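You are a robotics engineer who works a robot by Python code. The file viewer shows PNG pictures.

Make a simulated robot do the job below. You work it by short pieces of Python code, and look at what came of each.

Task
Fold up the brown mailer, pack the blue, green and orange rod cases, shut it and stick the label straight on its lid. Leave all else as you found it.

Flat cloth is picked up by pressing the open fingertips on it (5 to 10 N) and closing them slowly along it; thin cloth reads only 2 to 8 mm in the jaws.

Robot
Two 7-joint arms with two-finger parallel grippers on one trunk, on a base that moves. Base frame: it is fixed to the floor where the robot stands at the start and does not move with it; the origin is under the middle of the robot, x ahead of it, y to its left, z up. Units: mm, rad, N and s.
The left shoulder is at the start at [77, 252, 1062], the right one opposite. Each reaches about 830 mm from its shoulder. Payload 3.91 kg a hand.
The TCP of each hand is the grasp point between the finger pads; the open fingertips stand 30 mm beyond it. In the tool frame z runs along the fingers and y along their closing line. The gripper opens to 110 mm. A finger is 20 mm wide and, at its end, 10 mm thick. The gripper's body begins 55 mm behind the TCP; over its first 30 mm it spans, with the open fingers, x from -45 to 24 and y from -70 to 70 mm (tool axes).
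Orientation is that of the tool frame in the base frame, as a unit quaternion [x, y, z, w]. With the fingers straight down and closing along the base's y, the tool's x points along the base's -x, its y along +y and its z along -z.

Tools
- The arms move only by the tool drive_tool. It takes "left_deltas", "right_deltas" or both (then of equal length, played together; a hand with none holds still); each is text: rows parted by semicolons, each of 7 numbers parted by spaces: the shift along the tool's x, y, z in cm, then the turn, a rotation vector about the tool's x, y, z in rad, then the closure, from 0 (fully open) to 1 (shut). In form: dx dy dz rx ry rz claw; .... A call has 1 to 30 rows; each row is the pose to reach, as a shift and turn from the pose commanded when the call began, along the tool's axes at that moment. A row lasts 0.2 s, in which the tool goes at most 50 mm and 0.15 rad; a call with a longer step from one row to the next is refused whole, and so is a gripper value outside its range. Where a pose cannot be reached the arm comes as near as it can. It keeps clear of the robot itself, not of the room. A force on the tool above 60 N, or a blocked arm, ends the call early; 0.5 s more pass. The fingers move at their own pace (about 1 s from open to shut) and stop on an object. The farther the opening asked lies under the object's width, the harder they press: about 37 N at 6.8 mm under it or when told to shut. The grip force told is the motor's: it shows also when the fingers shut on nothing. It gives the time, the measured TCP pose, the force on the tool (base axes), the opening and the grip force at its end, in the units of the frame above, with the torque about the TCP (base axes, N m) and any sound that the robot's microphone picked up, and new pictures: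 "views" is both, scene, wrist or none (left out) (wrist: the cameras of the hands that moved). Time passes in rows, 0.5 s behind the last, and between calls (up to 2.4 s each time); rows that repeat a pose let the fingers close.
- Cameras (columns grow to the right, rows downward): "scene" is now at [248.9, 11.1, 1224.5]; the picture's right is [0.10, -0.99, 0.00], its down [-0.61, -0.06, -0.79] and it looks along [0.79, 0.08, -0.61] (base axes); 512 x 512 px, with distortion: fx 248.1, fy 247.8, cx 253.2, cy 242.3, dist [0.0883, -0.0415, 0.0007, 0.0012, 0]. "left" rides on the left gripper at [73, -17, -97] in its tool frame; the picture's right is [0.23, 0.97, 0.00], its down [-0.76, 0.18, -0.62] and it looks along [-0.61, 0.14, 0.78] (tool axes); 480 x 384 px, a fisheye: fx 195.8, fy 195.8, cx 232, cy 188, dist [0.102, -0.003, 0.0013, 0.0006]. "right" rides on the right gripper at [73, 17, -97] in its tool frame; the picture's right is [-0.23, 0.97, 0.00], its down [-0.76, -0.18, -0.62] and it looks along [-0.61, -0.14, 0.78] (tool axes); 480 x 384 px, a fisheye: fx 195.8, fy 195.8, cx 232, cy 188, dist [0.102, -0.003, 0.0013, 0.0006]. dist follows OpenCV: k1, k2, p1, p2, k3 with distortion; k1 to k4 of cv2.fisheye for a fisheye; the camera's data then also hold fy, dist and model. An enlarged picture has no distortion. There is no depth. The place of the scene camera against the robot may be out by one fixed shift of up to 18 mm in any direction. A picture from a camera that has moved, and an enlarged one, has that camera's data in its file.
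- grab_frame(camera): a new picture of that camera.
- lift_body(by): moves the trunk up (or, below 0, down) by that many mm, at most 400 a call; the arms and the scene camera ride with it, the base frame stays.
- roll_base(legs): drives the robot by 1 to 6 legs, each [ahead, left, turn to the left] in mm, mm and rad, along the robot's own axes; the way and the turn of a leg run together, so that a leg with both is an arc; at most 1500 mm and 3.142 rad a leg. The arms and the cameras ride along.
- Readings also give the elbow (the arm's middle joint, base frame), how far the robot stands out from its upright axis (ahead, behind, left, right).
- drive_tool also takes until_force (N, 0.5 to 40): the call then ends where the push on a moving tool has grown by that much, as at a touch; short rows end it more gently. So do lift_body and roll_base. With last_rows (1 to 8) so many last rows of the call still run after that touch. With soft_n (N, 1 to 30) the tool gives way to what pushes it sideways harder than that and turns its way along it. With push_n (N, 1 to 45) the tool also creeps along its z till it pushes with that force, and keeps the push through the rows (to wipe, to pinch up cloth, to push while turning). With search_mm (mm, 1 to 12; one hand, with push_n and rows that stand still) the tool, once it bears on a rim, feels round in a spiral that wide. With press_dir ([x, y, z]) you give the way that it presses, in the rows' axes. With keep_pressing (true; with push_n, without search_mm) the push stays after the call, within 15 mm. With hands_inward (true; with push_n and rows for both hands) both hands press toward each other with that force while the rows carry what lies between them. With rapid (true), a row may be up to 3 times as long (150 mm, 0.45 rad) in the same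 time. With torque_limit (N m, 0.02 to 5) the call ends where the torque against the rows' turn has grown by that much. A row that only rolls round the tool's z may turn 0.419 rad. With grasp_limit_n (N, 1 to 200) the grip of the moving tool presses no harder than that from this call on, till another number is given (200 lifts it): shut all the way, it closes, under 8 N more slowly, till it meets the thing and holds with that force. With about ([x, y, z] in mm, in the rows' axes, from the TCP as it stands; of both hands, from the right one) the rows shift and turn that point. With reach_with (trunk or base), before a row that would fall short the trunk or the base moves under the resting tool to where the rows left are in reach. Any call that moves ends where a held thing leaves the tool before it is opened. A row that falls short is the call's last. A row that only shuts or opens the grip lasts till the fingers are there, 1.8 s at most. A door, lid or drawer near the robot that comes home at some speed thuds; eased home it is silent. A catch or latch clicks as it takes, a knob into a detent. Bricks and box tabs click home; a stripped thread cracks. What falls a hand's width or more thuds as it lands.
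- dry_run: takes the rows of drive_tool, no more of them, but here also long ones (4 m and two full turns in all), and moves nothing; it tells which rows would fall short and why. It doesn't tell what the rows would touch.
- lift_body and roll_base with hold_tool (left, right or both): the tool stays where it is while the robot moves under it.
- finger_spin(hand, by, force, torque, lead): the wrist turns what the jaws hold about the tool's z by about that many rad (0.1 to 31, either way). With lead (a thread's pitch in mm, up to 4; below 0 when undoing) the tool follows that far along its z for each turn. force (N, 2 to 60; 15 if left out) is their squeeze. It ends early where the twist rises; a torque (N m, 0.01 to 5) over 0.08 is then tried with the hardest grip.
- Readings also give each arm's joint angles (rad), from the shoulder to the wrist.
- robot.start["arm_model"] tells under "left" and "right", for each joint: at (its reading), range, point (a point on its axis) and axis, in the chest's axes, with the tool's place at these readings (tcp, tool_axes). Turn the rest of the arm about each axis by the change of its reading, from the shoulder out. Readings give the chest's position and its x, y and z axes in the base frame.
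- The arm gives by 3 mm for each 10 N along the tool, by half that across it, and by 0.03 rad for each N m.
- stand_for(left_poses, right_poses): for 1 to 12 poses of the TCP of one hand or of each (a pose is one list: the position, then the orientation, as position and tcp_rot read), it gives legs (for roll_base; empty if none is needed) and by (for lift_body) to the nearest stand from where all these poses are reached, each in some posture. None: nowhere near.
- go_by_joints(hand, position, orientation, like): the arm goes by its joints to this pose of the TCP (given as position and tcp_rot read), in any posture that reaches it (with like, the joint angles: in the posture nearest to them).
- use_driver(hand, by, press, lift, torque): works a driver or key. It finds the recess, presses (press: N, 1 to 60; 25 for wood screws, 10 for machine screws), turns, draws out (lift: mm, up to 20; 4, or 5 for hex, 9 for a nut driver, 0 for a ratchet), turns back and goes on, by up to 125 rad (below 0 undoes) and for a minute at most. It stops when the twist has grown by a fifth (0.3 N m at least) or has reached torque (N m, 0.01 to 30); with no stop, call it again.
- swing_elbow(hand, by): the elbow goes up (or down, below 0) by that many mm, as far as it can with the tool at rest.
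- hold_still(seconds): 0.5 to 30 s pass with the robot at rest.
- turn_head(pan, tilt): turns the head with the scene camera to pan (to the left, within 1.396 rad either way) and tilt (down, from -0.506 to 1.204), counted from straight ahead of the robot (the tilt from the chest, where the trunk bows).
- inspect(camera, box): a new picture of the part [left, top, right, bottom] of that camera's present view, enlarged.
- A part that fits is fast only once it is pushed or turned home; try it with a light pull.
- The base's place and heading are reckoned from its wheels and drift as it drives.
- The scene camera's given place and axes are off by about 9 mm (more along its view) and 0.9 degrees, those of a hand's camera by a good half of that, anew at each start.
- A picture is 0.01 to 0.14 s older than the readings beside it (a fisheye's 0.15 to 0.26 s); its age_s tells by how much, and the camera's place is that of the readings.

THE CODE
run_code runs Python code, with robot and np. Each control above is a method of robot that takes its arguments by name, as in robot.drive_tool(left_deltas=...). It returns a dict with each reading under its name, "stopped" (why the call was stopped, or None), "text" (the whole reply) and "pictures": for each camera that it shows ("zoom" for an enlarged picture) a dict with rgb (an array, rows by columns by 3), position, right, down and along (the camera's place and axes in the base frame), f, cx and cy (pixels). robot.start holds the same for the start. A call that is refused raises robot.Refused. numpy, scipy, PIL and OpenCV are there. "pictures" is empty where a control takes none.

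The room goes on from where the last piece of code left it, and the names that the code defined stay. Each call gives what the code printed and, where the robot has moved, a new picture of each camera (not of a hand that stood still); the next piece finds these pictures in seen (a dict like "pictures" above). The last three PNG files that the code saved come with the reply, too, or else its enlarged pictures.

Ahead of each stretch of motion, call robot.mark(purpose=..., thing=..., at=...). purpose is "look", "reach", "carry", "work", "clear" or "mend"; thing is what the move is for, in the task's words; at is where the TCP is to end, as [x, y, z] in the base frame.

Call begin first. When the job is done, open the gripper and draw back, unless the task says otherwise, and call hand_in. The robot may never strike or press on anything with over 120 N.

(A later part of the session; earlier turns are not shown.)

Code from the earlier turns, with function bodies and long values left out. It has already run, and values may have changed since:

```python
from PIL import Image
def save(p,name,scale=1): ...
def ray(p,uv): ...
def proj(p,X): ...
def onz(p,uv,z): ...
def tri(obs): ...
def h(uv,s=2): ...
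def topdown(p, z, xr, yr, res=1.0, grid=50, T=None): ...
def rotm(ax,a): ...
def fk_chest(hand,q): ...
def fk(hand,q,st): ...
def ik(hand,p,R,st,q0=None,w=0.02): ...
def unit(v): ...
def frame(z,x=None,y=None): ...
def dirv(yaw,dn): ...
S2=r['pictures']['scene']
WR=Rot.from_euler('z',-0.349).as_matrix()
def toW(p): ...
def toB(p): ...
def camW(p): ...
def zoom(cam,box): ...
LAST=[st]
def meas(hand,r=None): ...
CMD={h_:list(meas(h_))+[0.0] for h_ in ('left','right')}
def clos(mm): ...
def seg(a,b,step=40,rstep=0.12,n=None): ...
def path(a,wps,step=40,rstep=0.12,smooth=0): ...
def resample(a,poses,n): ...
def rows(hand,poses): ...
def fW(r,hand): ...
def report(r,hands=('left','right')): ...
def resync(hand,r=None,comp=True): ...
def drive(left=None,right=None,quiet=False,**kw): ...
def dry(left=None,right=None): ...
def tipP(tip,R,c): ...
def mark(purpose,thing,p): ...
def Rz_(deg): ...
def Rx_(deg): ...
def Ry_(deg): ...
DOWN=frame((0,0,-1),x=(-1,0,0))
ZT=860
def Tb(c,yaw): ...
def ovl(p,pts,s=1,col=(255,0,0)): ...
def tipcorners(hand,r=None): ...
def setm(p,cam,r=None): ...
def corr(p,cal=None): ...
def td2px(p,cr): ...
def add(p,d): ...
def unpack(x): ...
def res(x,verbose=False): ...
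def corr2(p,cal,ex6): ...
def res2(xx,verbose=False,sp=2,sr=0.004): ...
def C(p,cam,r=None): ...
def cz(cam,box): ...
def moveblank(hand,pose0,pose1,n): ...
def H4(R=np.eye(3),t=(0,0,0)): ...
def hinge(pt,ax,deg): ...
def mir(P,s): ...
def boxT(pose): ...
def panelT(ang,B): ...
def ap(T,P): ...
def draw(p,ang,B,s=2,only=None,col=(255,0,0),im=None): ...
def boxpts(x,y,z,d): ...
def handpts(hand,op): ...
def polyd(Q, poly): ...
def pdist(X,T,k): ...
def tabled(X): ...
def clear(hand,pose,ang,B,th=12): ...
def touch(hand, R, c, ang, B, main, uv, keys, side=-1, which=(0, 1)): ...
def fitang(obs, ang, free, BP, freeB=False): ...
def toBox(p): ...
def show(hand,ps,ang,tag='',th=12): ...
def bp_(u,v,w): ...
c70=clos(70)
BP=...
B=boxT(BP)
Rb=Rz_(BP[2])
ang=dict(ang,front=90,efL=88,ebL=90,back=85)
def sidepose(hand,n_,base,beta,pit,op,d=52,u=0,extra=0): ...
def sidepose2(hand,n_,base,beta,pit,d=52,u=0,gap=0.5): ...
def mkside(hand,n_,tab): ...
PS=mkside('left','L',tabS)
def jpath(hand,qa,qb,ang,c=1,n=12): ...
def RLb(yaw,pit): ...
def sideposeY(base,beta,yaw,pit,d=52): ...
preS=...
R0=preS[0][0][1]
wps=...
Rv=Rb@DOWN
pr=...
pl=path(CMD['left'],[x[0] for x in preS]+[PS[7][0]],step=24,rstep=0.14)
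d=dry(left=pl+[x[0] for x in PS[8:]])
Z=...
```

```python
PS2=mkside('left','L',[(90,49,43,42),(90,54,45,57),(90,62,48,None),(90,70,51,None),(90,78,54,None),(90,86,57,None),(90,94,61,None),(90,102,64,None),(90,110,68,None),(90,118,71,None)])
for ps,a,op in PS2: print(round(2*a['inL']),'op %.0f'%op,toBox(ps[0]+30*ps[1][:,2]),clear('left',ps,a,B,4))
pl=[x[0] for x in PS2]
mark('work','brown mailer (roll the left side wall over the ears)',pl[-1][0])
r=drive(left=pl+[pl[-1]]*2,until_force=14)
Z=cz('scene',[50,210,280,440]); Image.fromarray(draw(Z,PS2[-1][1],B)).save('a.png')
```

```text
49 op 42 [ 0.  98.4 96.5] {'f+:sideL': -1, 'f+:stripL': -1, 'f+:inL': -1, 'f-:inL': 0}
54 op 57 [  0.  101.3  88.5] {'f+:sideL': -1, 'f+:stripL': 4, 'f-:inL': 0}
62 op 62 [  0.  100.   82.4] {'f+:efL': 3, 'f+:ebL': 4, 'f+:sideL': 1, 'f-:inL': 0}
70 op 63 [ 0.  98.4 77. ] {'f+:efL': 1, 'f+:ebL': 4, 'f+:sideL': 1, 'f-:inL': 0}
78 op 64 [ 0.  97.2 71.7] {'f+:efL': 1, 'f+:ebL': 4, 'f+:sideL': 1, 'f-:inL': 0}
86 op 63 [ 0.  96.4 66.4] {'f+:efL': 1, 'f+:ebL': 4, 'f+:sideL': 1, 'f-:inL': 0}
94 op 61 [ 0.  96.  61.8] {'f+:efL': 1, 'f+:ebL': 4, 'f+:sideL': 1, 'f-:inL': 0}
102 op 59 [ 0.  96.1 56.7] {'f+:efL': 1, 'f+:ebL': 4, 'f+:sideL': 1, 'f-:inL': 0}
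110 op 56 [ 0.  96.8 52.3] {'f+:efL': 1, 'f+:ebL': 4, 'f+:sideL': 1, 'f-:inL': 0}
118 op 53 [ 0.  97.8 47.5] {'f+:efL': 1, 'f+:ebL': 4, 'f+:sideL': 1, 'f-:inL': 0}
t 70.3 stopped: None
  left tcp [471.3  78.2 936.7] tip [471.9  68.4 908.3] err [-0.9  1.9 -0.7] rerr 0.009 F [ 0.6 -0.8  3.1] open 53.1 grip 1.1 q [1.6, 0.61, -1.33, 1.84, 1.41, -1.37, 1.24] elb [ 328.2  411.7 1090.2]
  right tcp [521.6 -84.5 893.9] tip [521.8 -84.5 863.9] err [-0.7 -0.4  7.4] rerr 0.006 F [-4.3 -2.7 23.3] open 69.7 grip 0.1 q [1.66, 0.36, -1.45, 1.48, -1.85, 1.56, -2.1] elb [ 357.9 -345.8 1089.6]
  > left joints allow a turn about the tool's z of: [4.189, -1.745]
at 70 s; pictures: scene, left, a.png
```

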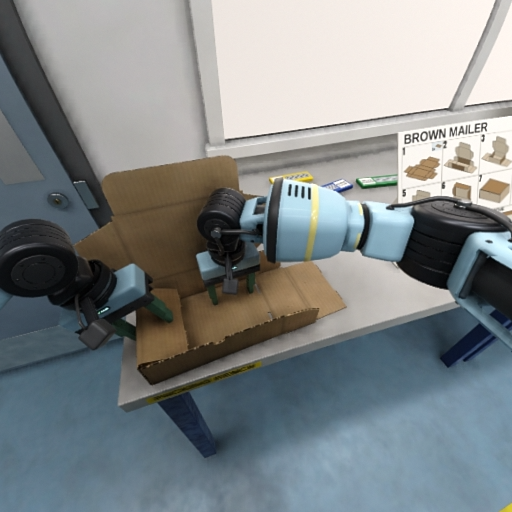

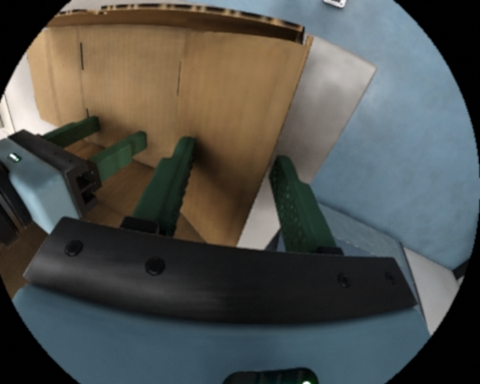

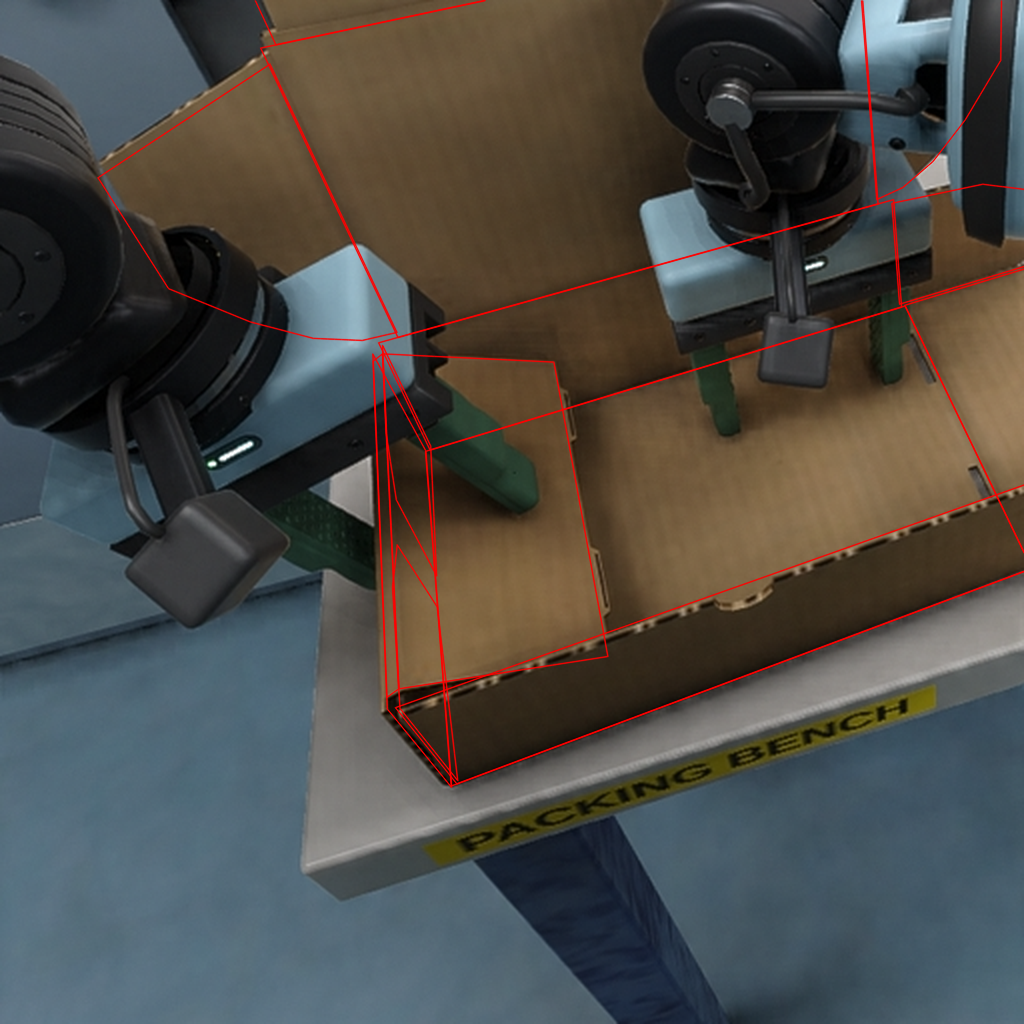

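```python
PS3=mkside('left','L',[(90,126,75,None),(90,134,78,None),(90,142,82,None),(90,150,85,None),(90,158,88,None),(90,166,90,None),(90,172,90,None)])
off=Rb@np.array([0,-1.2,0])
pl=[[x[0][0]+off,x[0][1],x[0][2]] for x in PS3]
fin=tipP(bp_(0,118.2,23)+off,Rb@DOWN,clos(9))
pl+=[fin,[fin[0],fin[1],1]]+[[fin[0],fin[1],1]]*2
print([round(110*(1-x[2])) for x in pl])
mark('work','brown mailer (lock the left side wall tabs)',pl[-1][0])
r=drive(left=pl,grasp_limit_n=22)
a=dict(ang,sideL=90,stripL=90,inL=90,efL=90)
Z=cz('scene',[50,210,280,440]); Image.fromarray(draw(Z,a,B)).save('a.png')
save(cz('right',[340,60,480,240]),'b.png',2)
```

```text
[49, 44, 39, 33, 27, 21, 16, 9, 0, 0, 0]
t 72.9 stopped: None
  left tcp [470.2  85.3 917.6] tip [470.3  84.9 887.6] err [-1.5 -0.3  3.1] rerr 0.014 F [ 1.  -5.4 10.4] open 12.6 grip 20.1 q [1.68, 0.48, -1.47, 1.75, 1.34, -1.58, 1.32] elb [ 350.3  373.1 1105.7]
  right tcp [521.6 -84.5 893.9] tip [521.8 -84.5 863.9] err [-0.7 -0.4  7.4] rerr 0.008 F [-4. -3. 25.] open 69.7 grip 0.1 q [1.65, 0.36, -1.45, 1.48, -1.85, 1.56, -2.1] elb [ 357.7 -347.5 1096.3]
  > left joints allow a turn about the tool's z of: [4.363, -1.745]
at 73 s; pictures: scene, left, a.png, b.png
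```

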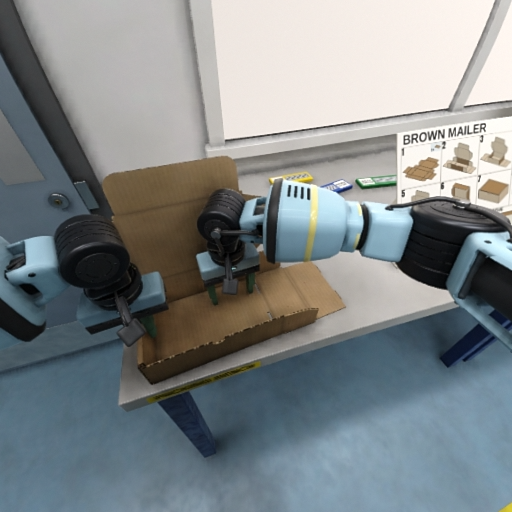

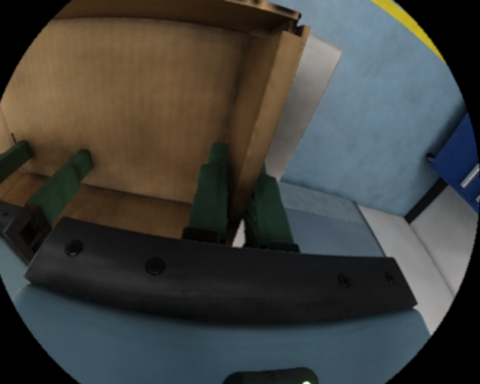

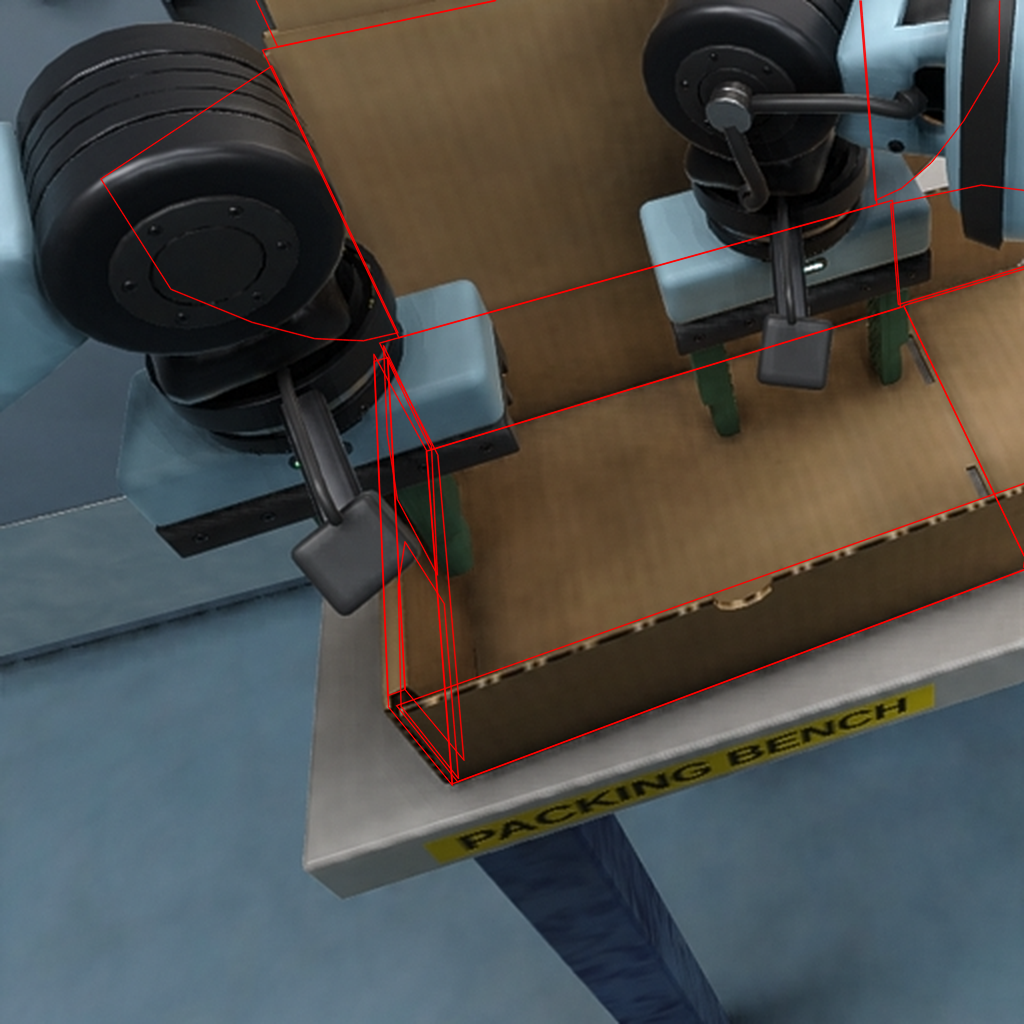

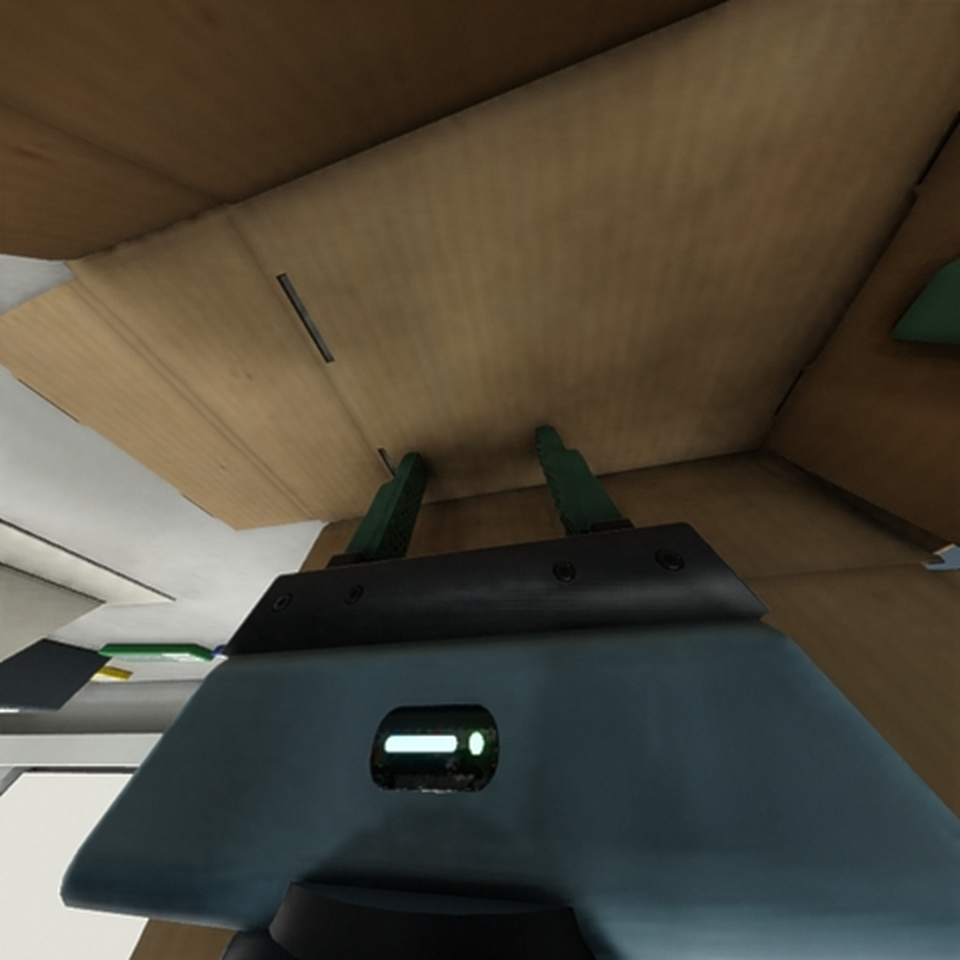

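```python
p,R,c=CMD['left']
pl=[[p+[0,0,2],R,1],[p+[0,0,4],R,1]]+[[p+[0,0,4],R,1]]*3
r=drive(left=pl,grasp_limit_n=200)
Z=cz('scene',[120,310,190,380]); save(Z,'a.png',2)
save(cz('left',[200,0,330,130]),'b.png',2)
save(cz('right',[390,90,460,200]),'c.png',2)
```

```text
t 74.5 stopped: None
  left tcp [470.2  85.4 916.8] tip [470.3  85.5 886.8] err [-1.4 -0.2 -1.7] rerr 0.005 F [ 0.1 -3.6  2.1] open 8.5 grip 37.1 q [1.69, 0.47, -1.48, 1.75, 1.34, -1.59, 1.33] elb [ 351.6  372.8 1108.3]
  right tcp [521.6 -84.4 893.9] tip [521.8 -84.4 863.9] err [-0.7 -0.3  7.4] rerr 0.008 F [-5.2 -2.9 23.7] open 69.7 grip 0.0 q [1.65, 0.36, -1.45, 1.48, -1.85, 1.56, -2.1] elb [ 357.4 -347.6 1091.7]
  > left joints allow a turn about the tool's z of: [4.363, -1.745]
at 75 s; pictures: scene, a.png, b.png, c.png
```

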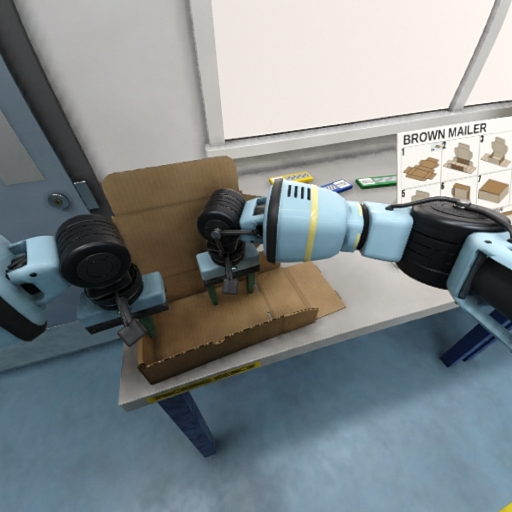

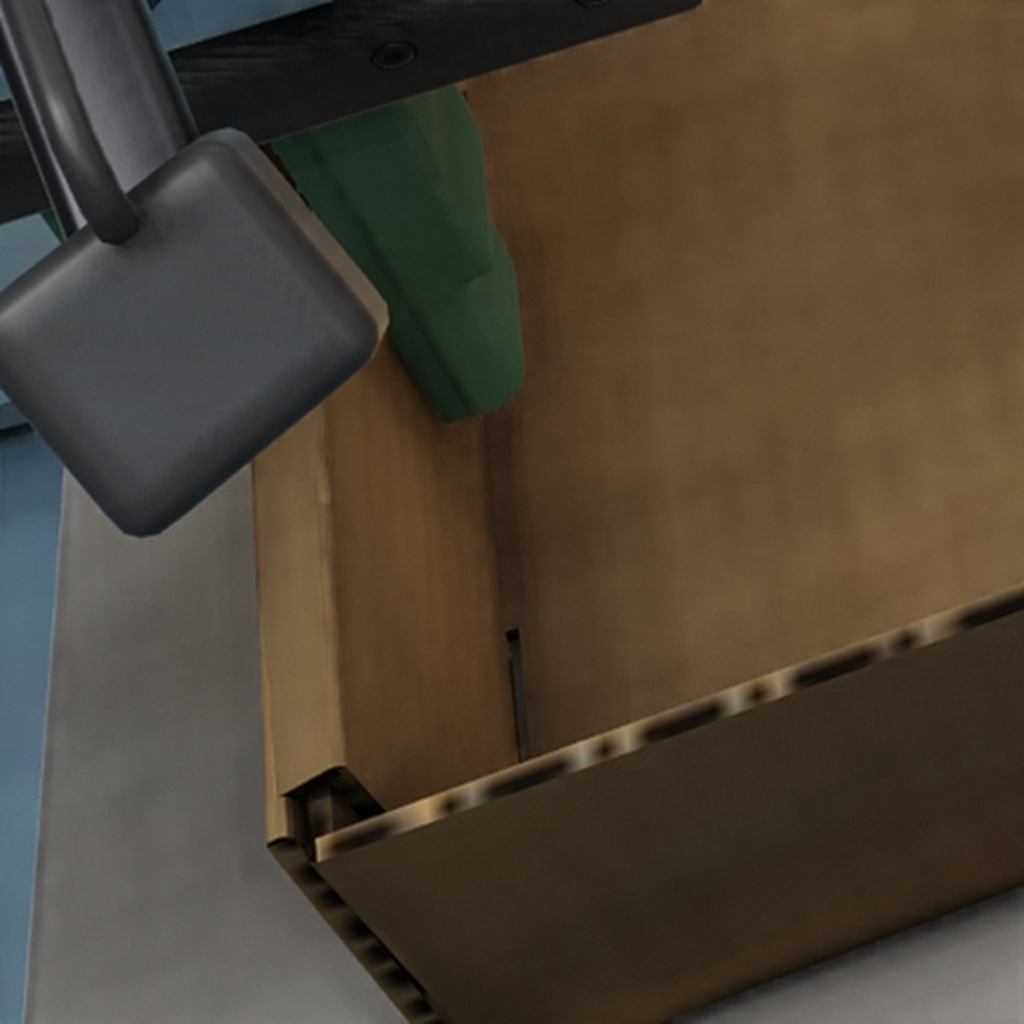

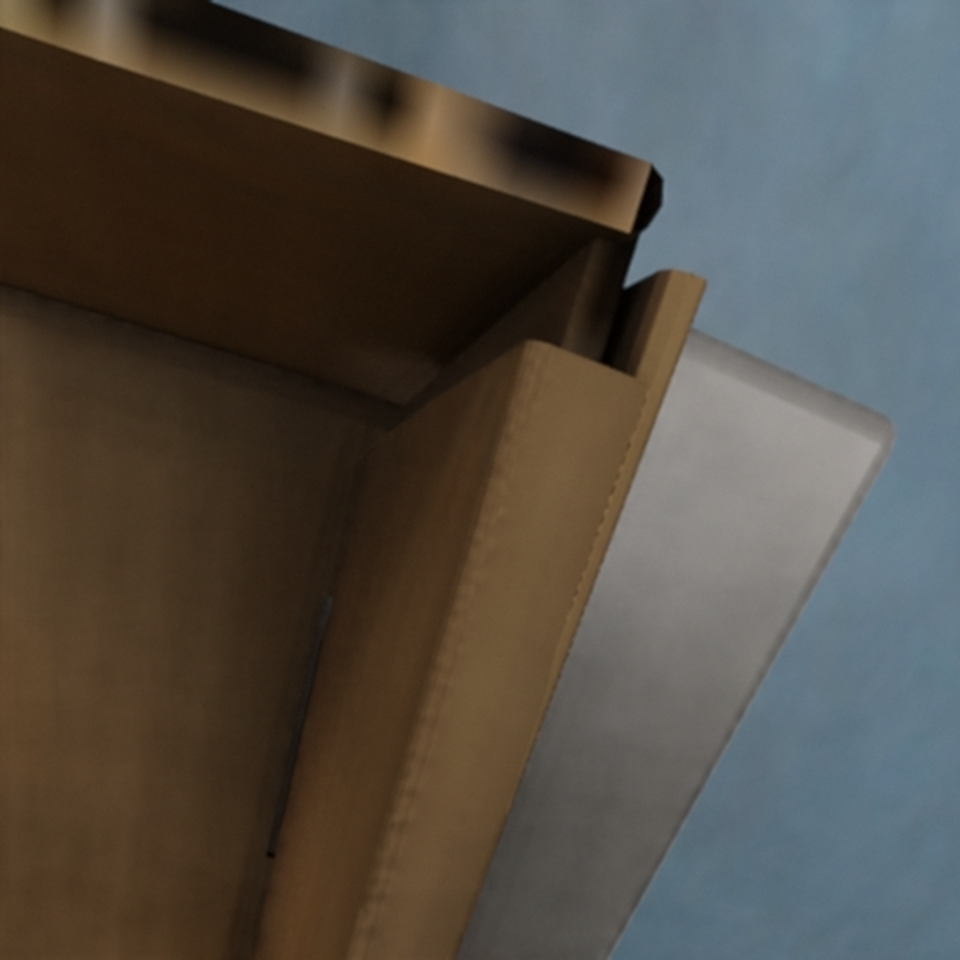

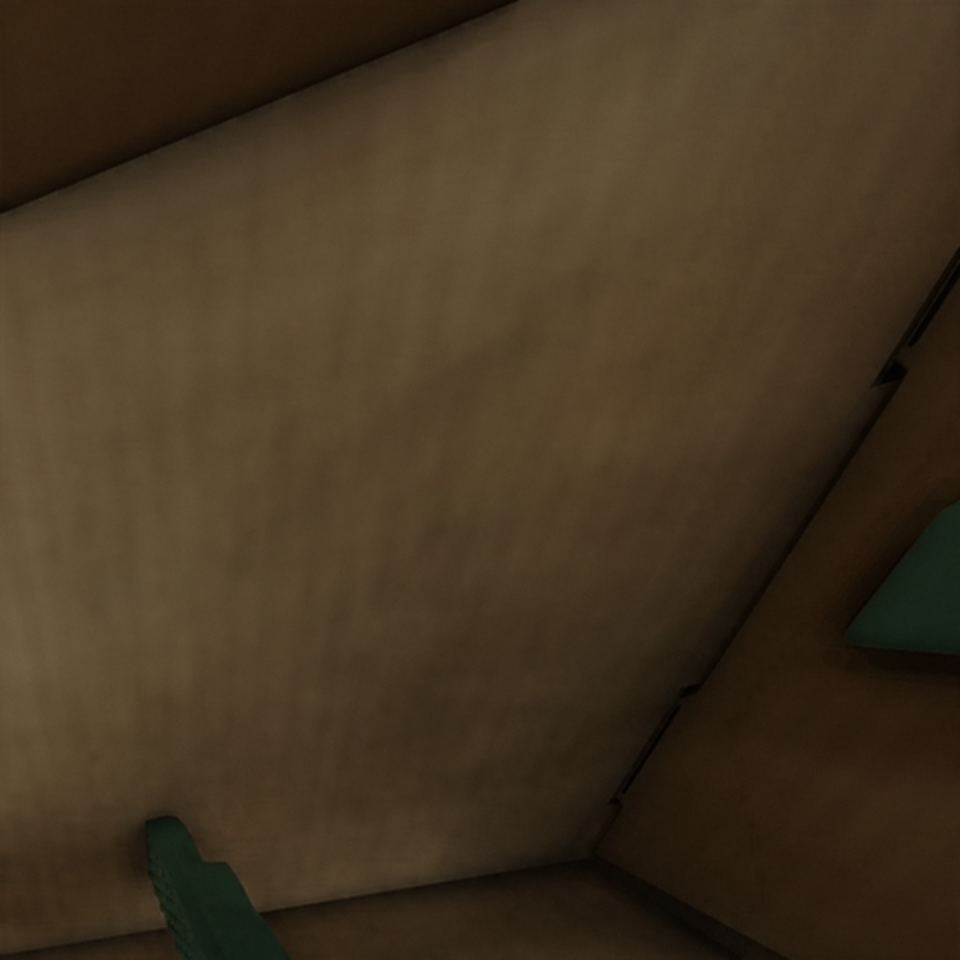

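```python
print(r['text']); print(r.keys())
save(cz('right',[425,100,455,150]),'a.png',2)
im=np.array(Image.open('a.png')).astype(float); Image.fromarray(np.clip(im*2.5,0,255).astype(np.uint8)).save('a.png')
z=cz('right',[410,150,445,190]); Image.fromarray(np.clip(z['rgb']*3.0,0,255).astype(np.uint8)).resize((960,960),Image.LANCZOS).save('b.png')
```

```text
clock: 74.5
left_position: [719.1, 253.7, 916.8]
left_tcp_rot: [0.145, 0.989, 0.001, 0.002]
left_force: [-1.1, -3.4, 2.1]
left_mean force: [-0.89, -3.06, 1.77]
left_ft_torque: [-0.17, 0.04, 0.0]
left_opening: 8.5
left_gripper_force: 37.1
left_joint angles: [1.686, 0.473, -1.475, 1.751, 1.337, -1.588, 1.328]
left_elbow: [705.9, 564.3, 1108.3]
right_position: [709.3, 76.5, 893.9]
right_tcp_rot: [0.144, 0.99, 0.0, 0.003]
right_force: [-5.9, -0.9, 23.7]
right_mean force: [-5.65, -1.13, 24.36]
right_still pressing with: 24
right_ft_torque: [-0.16, -0.04, -0.01]
right_opening: 69.7
right_gripper_force: 0.0
right_joint angles: [1.649, 0.356, -1.452, 1.482, -1.852, 1.557, -2.098]
right_elbow: [465.0, -114.7, 1091.7]
left joints allow a turn about the tool's z of: [4.363, -1.745]
trunk travel left (down, up): [-443.0, 71.0]
robot x, y, heading: [248.3, 334.3, -0.349]
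stands out: [569.0, 280.0, 440.0, 409.0]
chest position: [274.4, 318.7, 1192.9]
chest axes: [[0.8732, -0.3224, -0.3655], [0.3465, 0.9381, 0.0004], [0.3428, -0.127, 0.9308]]
head pan, tilt: [-0.302, 0.75]
dict_keys(['stopped', 'text', 'clock', 'left_position', 'left_tcp_rot', 'left_force', 'left_mean force', 'left_ft_torque', 'left_opening', 'left_gripper_force', 'left_joint angles', 'left_elbow', 'right_position', 'right_tcp_rot', 'right_force', 'right_mean force', 'right_still pressing with', 'right_ft_torque', 'right_opening', 'right_gripper_force', 'right_joint angles', 'right_elbow', "left joints allow a turn about the tool's z of", 'trunk travel left (down, up)', 'robot x, y, heading', 'stands out', 'chest position', 'chest axes', 'head pan, tilt', 'pictures'])
at 75 s; pictures: a.png, b.png
```

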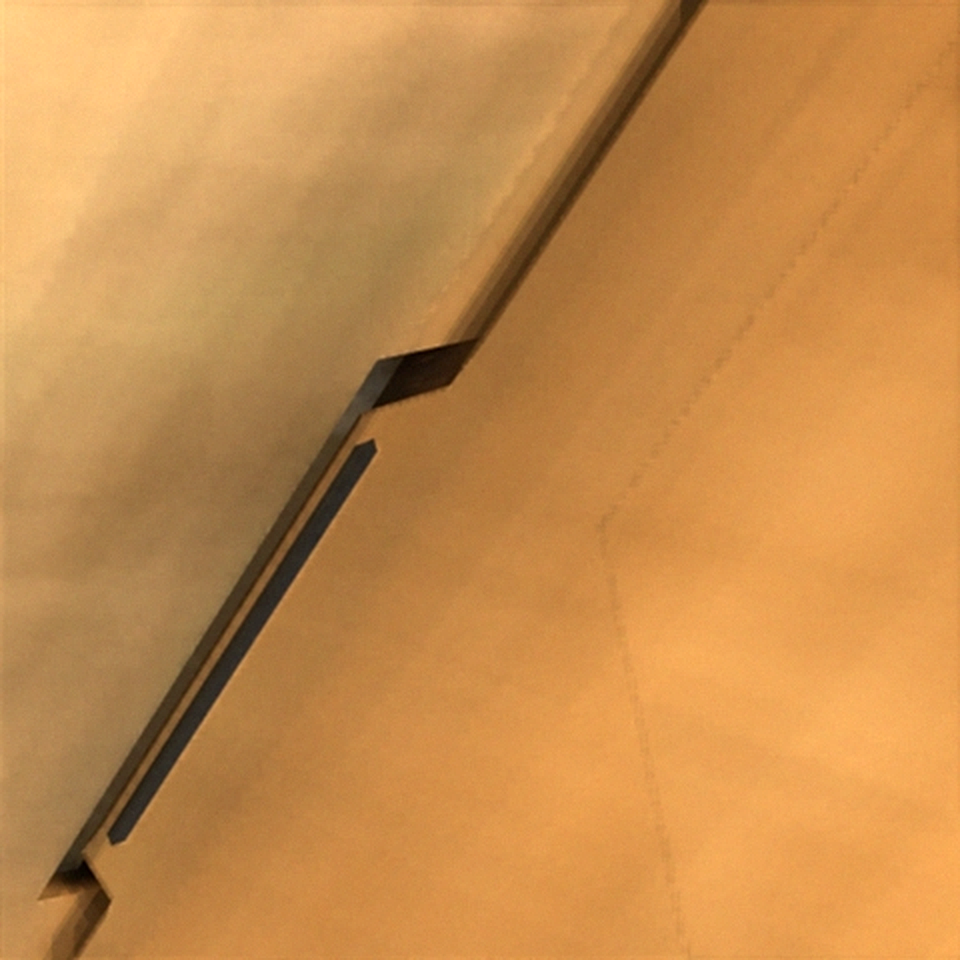

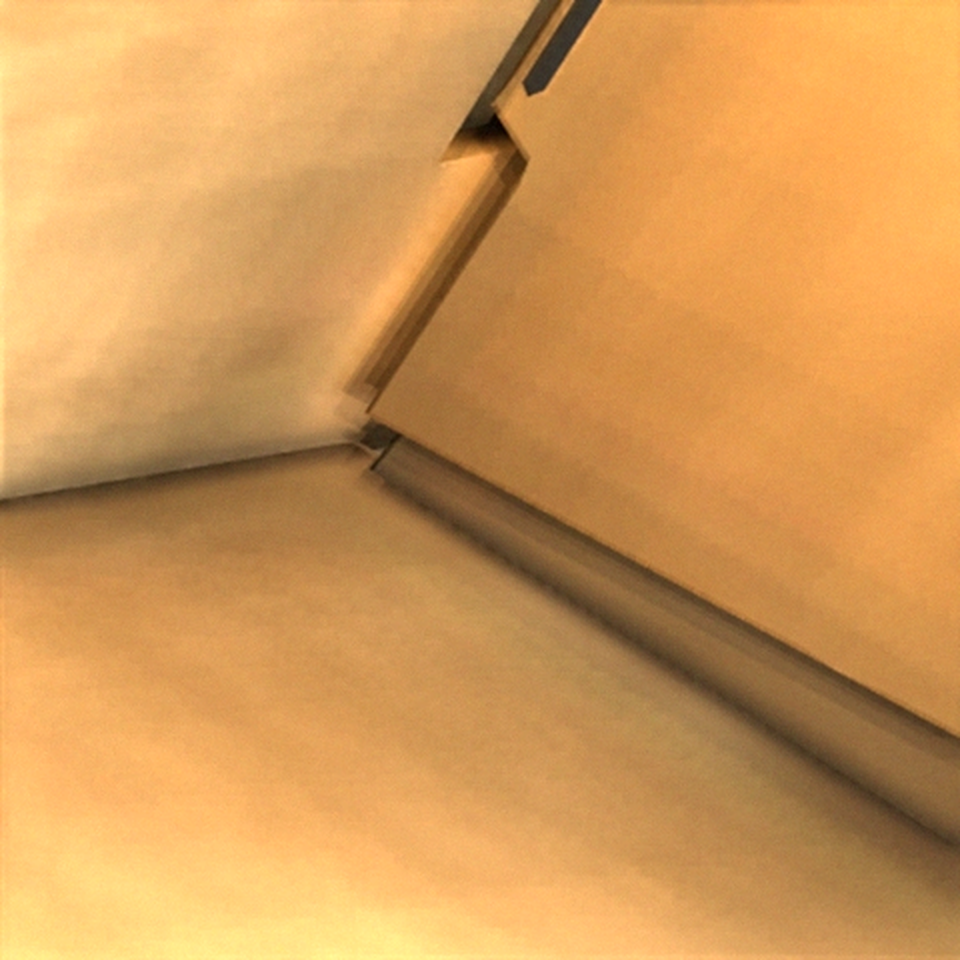

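```python
Sc=C(robot.grab_frame(camera='scene')['pictures']['scene'],'scene')
def ony(p,uv,y):
    d=ray(p,uv); t=(y-p['position'][1])/d[:,1]; return p['position']+d*t[:,None]
S2c=C(S2,'scene')
print(onz(S2c,[h((800,535)),h((707,441))],ZT), ony(S2c,[h((797,267))],-488))
ang=dict(ang,sideL=90,stripL=90,inL=90,efL=90,ebL=90,back=86,lid=1.5)
B_old=B.copy(); BP_old=BP.copy()
pinch=toBox(CMD['left'][0]); print('pinch',pinch, toBox(meas('left')[0]))
yawN=-10; cN=np.array([452,108,0])-Rz_(yawN)@np.array([0,118,0]); BPN=np.array([cN[0],cN[1],yawN]); print(BPN)
B=boxT(BPN); Rb=Rz_(yawN)
def RRb(yaw,pit): return Rb@frame(dirv(yaw,pit),x=(-1,0,0))
def cardd(X):
    # leaning card, left edge at y=-488
    a=np.array([482,0,860.]); b=np.array([600,0,1170.]); e=b-a
    t=np.clip((X-a)@e/(e@e),0,1); d=X-a-t[:,None]*e; d[:,1]=np.maximum(X[:,1]+488,0); return np.linalg.norm(d,axis=1)
def showR(ps,a,tag,q0,th=10,hand='right'):
    q,e,er,pts=ik(hand,toB(ps[0]),WR@ps[1],LAST[0],q0=q0); P=np.array([toW(x) for x in pts])
    arm=np.vstack([np.linspace(P[3],P[5],10),np.linspace(P[5],ps[0],6)])
    print(tag,toBox(ps[0]+30*ps[1][:,2]),clear(hand,ps,a,B,th),'ik %.0f'%e,np.round(q,1).tolist(),'card %.0f'%cardd(arm).min()); return q
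q=np.array(LAST[0]['right_joint angles'])
planB=[]
for ph,rr,yaw,pit in [(0,56,95,38),(20,56,94,38),(40,56,91,39),(60,55,86,40),(80,55,80,42),(100,55,73,43),(118,55,67,44),(135,55,62,45)]:
    a=dict(ang,ebR=ph); ps=touch('right',RRb(yaw,pit),1,a,B,'ebR',(77.5+36,-118-rr),['ebR']); planB.append(ps); q=showR(ps,a,ph,q)
planF=[]
for ph,rr,yaw,pit in [(0,56,80,42),(20,56,82,42),(40,56,85,42),(60,55,89,42),(80,55,94,42),(100,55,99,42),(118,55,103,42),(136,55,106,42)]:
    a=dict(ang,ebR=90,efR=ph); ps=touch('right',RRb(yaw,pit),1,a,B,'efR',(-77.5-36,-118-rr),['efR']); planF.append(ps); q=showR(ps,a,ph,q)
```

```text
[[ 486.9 -492.4  860. ]
 [ 680.6 -494.   860. ]] [[ 633.7 -488.  1125.7]]
pinch [  0. 117.  57.] [ -1.4 116.9  55.3]
[431.5  -8.2 -10. ]
0 [  91.8 -174.    35.1] {'f+:ebR': 0, 'f-:ebR': 1} ik 0 [0.9, 0.8, -0.5, 1.7, -1.4, 1.3, -2.6] card 137
20 [  73.2 -175.1   36.4] {'f+:ebR': 0, 'f-:ebR': 3} ik 0 [0.8, 0.8, -0.5, 1.8, -1.5, 1.3, -2.5] card 150
40 [  54.3 -169.5   37.7] {'f+:ebR': 0, 'f-:ebR': 5} ik 0 [0.8, 0.9, -0.5, 1.9, -1.5, 1.2, -2.4] card 176
60 [  38.7 -156.3   38.8] {'f+:ebR': 0, 'f-:ebR': 6} ik 0 [0.9, 1.0, -0.7, 2.0, -1.6, 1.0, -2.3] card 209
80 [  27.8 -138.1   39.6] {'f+:ebR': 0, 'f-:ebR': 7} ik 0 [1.3, 1.1, -1.2, 2.1, -1.7, 0.7, -2.1] card 243
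100 [  24.5 -116.6   39.8] {'f+:ebR': 0, 'f-:ebR': 7} ik 0 [1.3, 1.0, -1.2, 2.2, -2.0, 0.7, -1.8] card 267
118 [  26.8 -101.2   39.6] {'f+:ebR': 0, 'f-:ebR': 6} ik 0 [1.1, 0.9, -1.0, 2.2, -2.2, 0.9, -1.7] card 278
135 [ 33.3 -87.1  39.2] {'f+:ebR': 0, 'f-:ebR': 5} ik 0 [1.1, 0.9, -1.0, 2.2, -2.3, 1.0, -1.6] card 280
0 [ -88.7 -174.    36. ] {'f+:efR': 0, 'f-:efR': 0} ik 0 [0.8, 1.3, -0.9, 2.5, -2.0, 0.6, -1.9] card 323
20 [ -70.3 -175.    36. ] {'f+:efR': 0, 'f-:efR': 2} ik 0 [1.0, 1.3, -1.2, 2.4, -1.8, 0.6, -2.0] card 302
40 [ -51.4 -169.2   36. ] {'f+:efR': 0, 'f-:efR': 4} ik 0 [1.2, 1.3, -1.3, 2.3, -1.7, 0.6, -2.1] card 280
60 [ -35.9 -155.9   36. ] {'f+:efR': 0, 'f-:efR': 6} ik 0 [1.2, 1.2, -1.2, 2.3, -1.6, 0.7, -2.2] card 264
80 [ -25.1 -137.4   36. ] {'f+:efR': 0, 'f-:efR': 7} ik 0 [1.1, 1.1, -1.1, 2.2, -1.5, 0.8, -2.2] card 252
100 [ -21.8 -117.1   36. ] {'f+:efR': 0, 'f-:efR': 7} ik 0 [1.1, 1.0, -1.0, 2.1, -1.5, 1.0, -2.2] card 247
118 [ -23.9 -101.7   36. ] {'f+:efR': 0, 'f-:efR': 6} ik 0 [1.1, 0.9, -1.0, 2.1, -1.5, 1.0, -2.2] card 246
136 [-30.6 -86.8  36. ] {'f+:efR': 0, 'f-:efR': 5} ik 0 [1.1, 0.9, -1.0, 2.1, -1.5, 1.0, -2.2] card 248
at 75 s; pictures: none, as the robot has not moved
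```

```python
def relpose(ps,Bm): # world pose -> box frame
    Bi=np.linalg.inv(Bm); return [ap(Bi,ps[0]),Bi[:3,:3]@ps[1],ps[2]]
def abspose(ps,Bm): return [ap(Bm,ps[0]),Bm[:3,:3]@ps[1],ps[2]]
def Rrel(yaw,pit): return frame(dirv(yaw,pit),x=(-1,0,0))
r0=relpose(CMD['right'],B_old); l0=relpose(CMD['left'],B_old)
pre=relpose(planB[0],B); pre[0]=pre[0]+[14,0,0]
wr=[tipP((30,-58,16),DOWN,clos(55)),tipP((15,-130,38),Rrel(90,65),clos(20)),tipP((25,-222,40),Rrel(92,42),1),tipP((104,-222,38),Rrel(95,38),1),pre]
prr=path(r0,wr,step=28,rstep=0.13,smooth=1); n=len(prr); print(n)
pl=[];pr=[]
for i,q in enumerate(prr):
    t=np.clip((i-1)/9,0,1); t=t*t*(3-2*t)*0.6+0.4*t
    yw=BP_old[2]+(yawN-BP_old[2])*t
    pv=ap(B_old,[0,118,0])*(1-t)+ap(B,[0,118,0])*t; c_=pv-Rz_(yw)@[0,118,0]
    Bm=boxT((c_[0],c_[1],yw)); pr.append(abspose(q,Bm)); pl.append(abspose(l0,Bm))
    print(i,clear('right',pr[-1],ang,Bm,9),end=' | ')
d=dry(left=pl,right=pr+planB)
```

```text
14
0 {'B:lid': 6} | 1 {} | 2 {} | 3 {} | 4 {} | 5 {} | 6 {} | 7 {} | 8 {} | 9 {} | 10 {} | 11 {} | 12 {} | 13 {} | DRY: every row is in reach
at 75 s; pictures: scene
```

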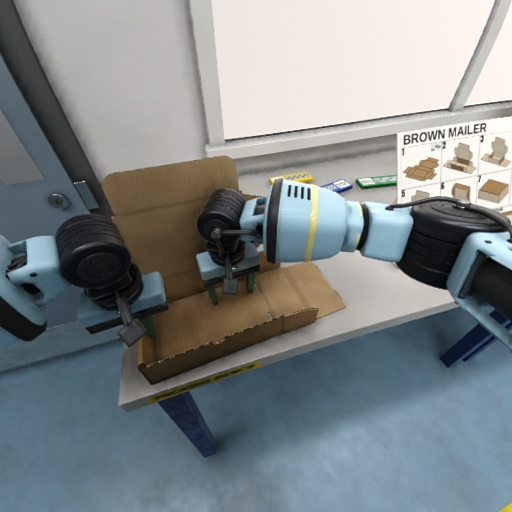

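```python
mark('reach','brown mailer (back right ear)',pr[-1][0])
r=drive(left=pl,right=pr)
Z=cz('scene',[60,190,380,510]); Image.fromarray(draw(Z,ang,B)).save('a.png')
```

```text
t 77.9 stopped: None
  left tcp [453.8 107.9 916.7] tip [453.8 107.8 886.7] err [ 1.9  0.9 -1.8] rerr 0.004 F [1.5 0.6 4.1] open 8.5 grip 37.2 q [1.68, 0.56, -1.48, 1.86, 1.34, -1.58, 1.12] elb [ 343.7  395.5 1109.1]
  right tcp [ 501.  -223.9  908.8] tip [ 503.1 -200.4  890.3] err [-2.5 -2.4 -6.3] rerr 0.004 F [-0.1  0.3  0.5] open 0.0 grip 28.7 q [1.23, 0.97, -1.05, 1.64, -1.14, 1.01, -2.69] elb [ 214.5 -517.9 1056.9]
  > left joints allow a turn about the tool's z of: [4.014, -1.92]
  > right joints allow a turn about the tool's z of: [6.283, -0.349]
at 78 s; pictures: scene, right, left, a.png
```

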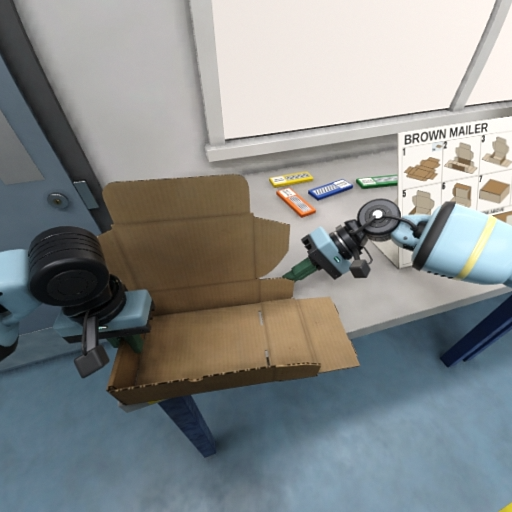

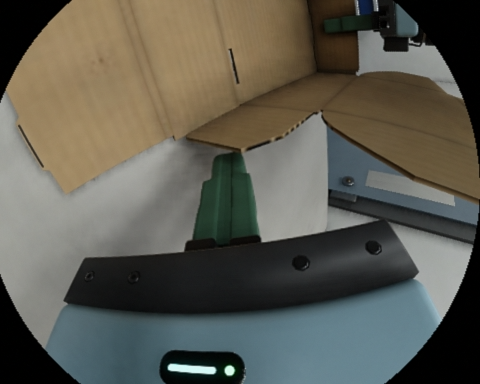

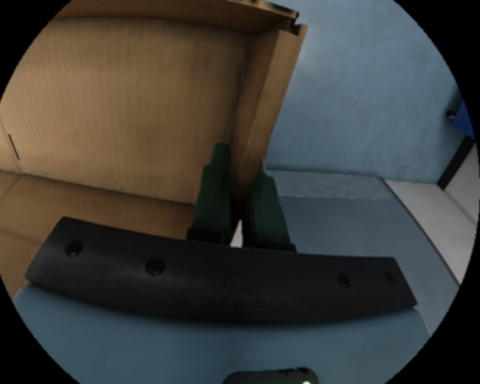

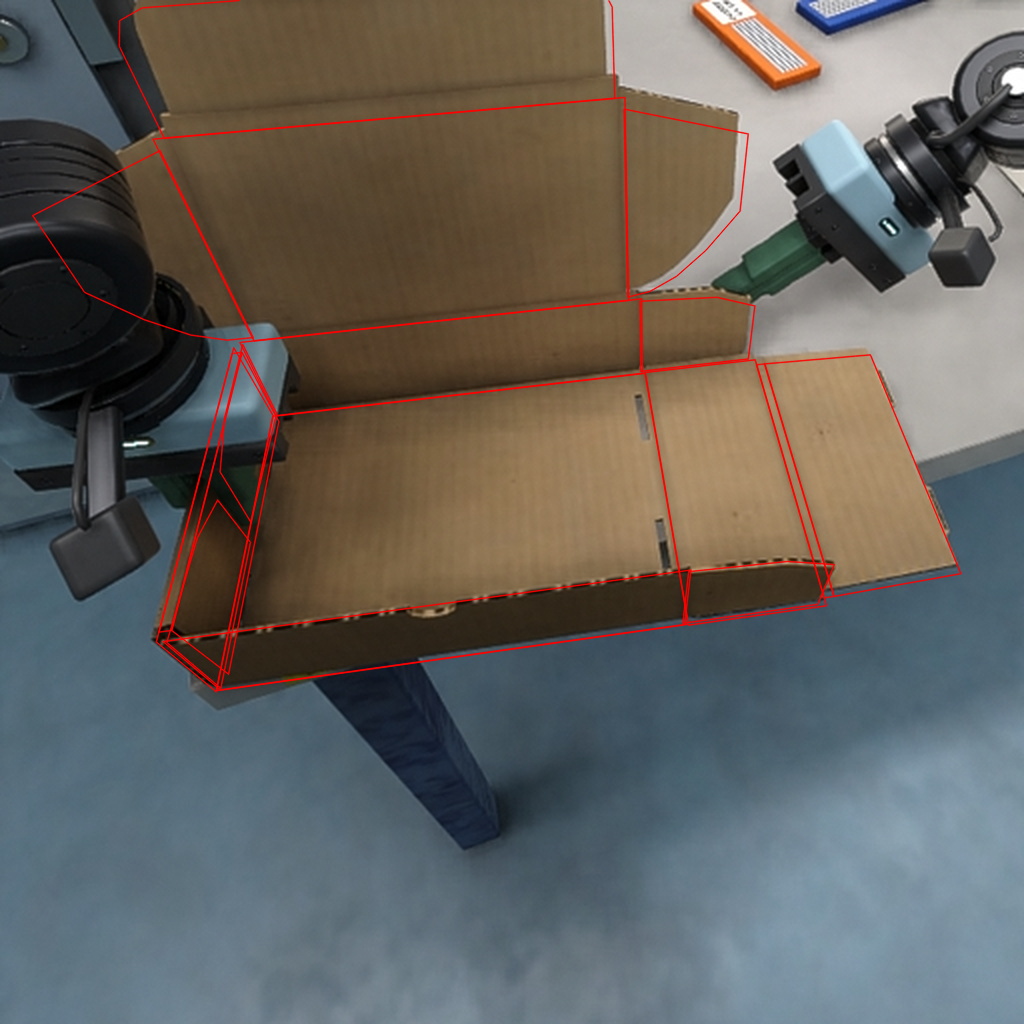

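```python
resync('right',comp=False)
ang,BP=fitang([(Z,'floor',(41,-115),h((642,417))),(Z,'floor',(-41,-115),h((662,546))),(Z,'inR',(71.5,-274),h((870,348))),(Z,'inR',(-71.5,-274),h((958,565))),(Z,'floor',(-77.5,119),h((218,688))),(Z,'front',(-150.5,119),h((160,640))),(Z,'front',(-150.5,-119),h((688,568))),(Z,'lid',(302,111),h((162,114))),(Z,'lid',(302,-111),h((617,75))),(Z,'dustR',(272,-175),h((738,113))),(Z,'back',(151,-119),h((640,291)))],ang,['back','lid','front'],BPN,True)
B=boxT(BP); Rb=Rz_(BP[2])
q=np.array(LAST[0]['right_joint angles'])
planB=[]
for ph,rr,yaw,pit in [(0,56,95,38),(20,56,94,38),(40,56,91,39),(60,55,86,40),(80,55,80,42),(100,55,73,43),(118,55,67,44),(137,55,62,45)]:
    a=dict(ang,ebR=ph); ps=touch('right',RRb(yaw,pit),1,a,B,'ebR',(77.5+34,-118-rr),['ebR']); planB.append(ps)
planF=[]
for ph,rr,yaw,pit in [(0,56,80,42),(20,56,82,42),(40,56,85,42),(60,55,89,42),(80,55,94,42),(100,55,99,42),(118,55,103,42),(137,55,106,42)]:
    a=dict(ang,ebR=90,efR=ph); ps=touch('right',RRb(yaw,pit),1,a,B,'efR',(-77.5-36,-118-rr),['efR']); planF.append(ps)
p1=path(CMD['right'],planB,step=16,rstep=.14)
p2=path(planB[-1],[tipP(bp_(5,-135,42),RRb(68,45),1),tipP(bp_(-25,-222,42),RRb(78,43),1),tipP(bp_(-100,-222,38),RRb(80,42),1),[planF[0][0]+Rb@[-13,0,0],planF[0][1],1]],step=28,smooth=1)
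print([clear('right',x,dict(ang,ebR=90),B,8) for x in p2])
p3=path(p2[-1],planF,step=16,rstep=.14)
d=dry(right=p1+p2+p3)
if 'short' not in d['text']:
    mark('work','brown mailer (fold in the back right ear)',p1[-1][0])
    r=drive(right=p1+[p1[-1]])
    Z=cz('scene',[60,190,380,510]); Image.fromarray(draw(Z,dict(ang,ebR=135),B)).save('a.png')
```

```text
{'back': 84.0, 'lid': -2.2, 'dustL': 10.0, 'ebL': 90.0, 'front': 88.3, 'efL': 90.0, 'sideL': 90.0, 'stripL': 90.0, 'inL': 90.0} [434.4  -7.9  -9.7] res [-0.2  0.8  0.6  1.5 -1.9  0.8 -0.8  0.3  1.1 -1.7  0.9  0.5  0.5 -0.5  0.6  0.5 -0.2 -0.2 -0.5  0.4 -1.1  0.1]
[{'f+:ebR': -1, 'f-:ebR': -1}, {'f+:ebR': -1, 'f-:ebR': -1}, {}, {}, {}, {}, {}, {}, {}, {}, {}, {}]
DRY: right hand would fall short: row 20 (row 20: joint 4 at its end (1 is at the shoulder); short by 25.0 mm and 0.0 rad; another posture of the arm reaches the last pose; with reach_with the robot looks for a place from which the rows are in reach)
at 78 s; pictures: scene
```

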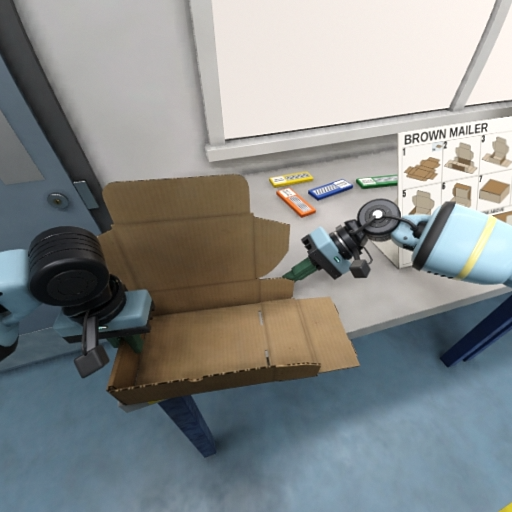

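```python
planF=[]
for ph,rr,yaw,pit in [(0,56,87,28),(20,56,88,29),(40,56,90,31),(60,55,93,33),(80,55,97,35),(100,55,101,37),(118,55,104,38),(137,55,107,38)]:
    a=dict(ang,ebR=90,efR=ph); ps=touch('right',RRb(yaw,pit),1,a,B,'efR',(-77.5-36,-118-rr),['efR']); planF.append(ps)
p2=path(planB[-1],[tipP(bp_(5,-135,42),RRb(70,41),1),tipP(bp_(-25,-222,42),RRb(84,32),1),tipP(bp_(-100,-220,38),RRb(88,28),1),[planF[0][0]+Rb@[-12,0,0],planF[0][1],1]],step=28,smooth=1)
print([clear('right',x,dict(ang,ebR=90),B,8) for x in p2])
p3=path(p2[-1],planF,step=16,rstep=.14)
d=dry(right=p1+p2+p3)
if 'short' not in d['text']:
    mark('work','brown mailer (fold in the back right ear)',p1[-1][0])
    r=drive(right=p1+[p1[-1]])
    Z=cz('scene',[60,190,380,510]); Image.fromarray(draw(Z,dict(ang,ebR=135),B)).save('a.png')
```

```text
[{'f+:ebR': -1, 'f-:ebR': -1}, {'f+:ebR': -1, 'f-:ebR': -1}, {}, {}, {}, {}, {}, {}, {}, {}, {}, {}]
DRY: every row is in reach
t 81.2 stopped: None
  left tcp [453.5 109.2 917.6] tip [453.6 109.2 887.6] err [ 1.7  2.1 -0.9] rerr 0.004 F [0.4 0.7 5.1] open 8.5 grip 36.4 q [1.69, 0.56, -1.48, 1.86, 1.34, -1.59, 1.12] elb [ 341.6  399.7 1108.7]
  right tcp [ 443.1 -113.8  921.7] tip [456.  -97.  900.5] err [1.  1.  0.4] rerr 0.006 F [-0.9 -1.9 -0.6] open 0.0 grip 29.0 q [1.23, 0.9, -1.19, 2.22, -2.3, 0.92, -1.55] elb [ 228.7 -501.2 1038.4]
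  > right joints allow a turn about the tool's z of: [5.411, -2.443]
at 81 s; pictures: scene, right, a.png
```

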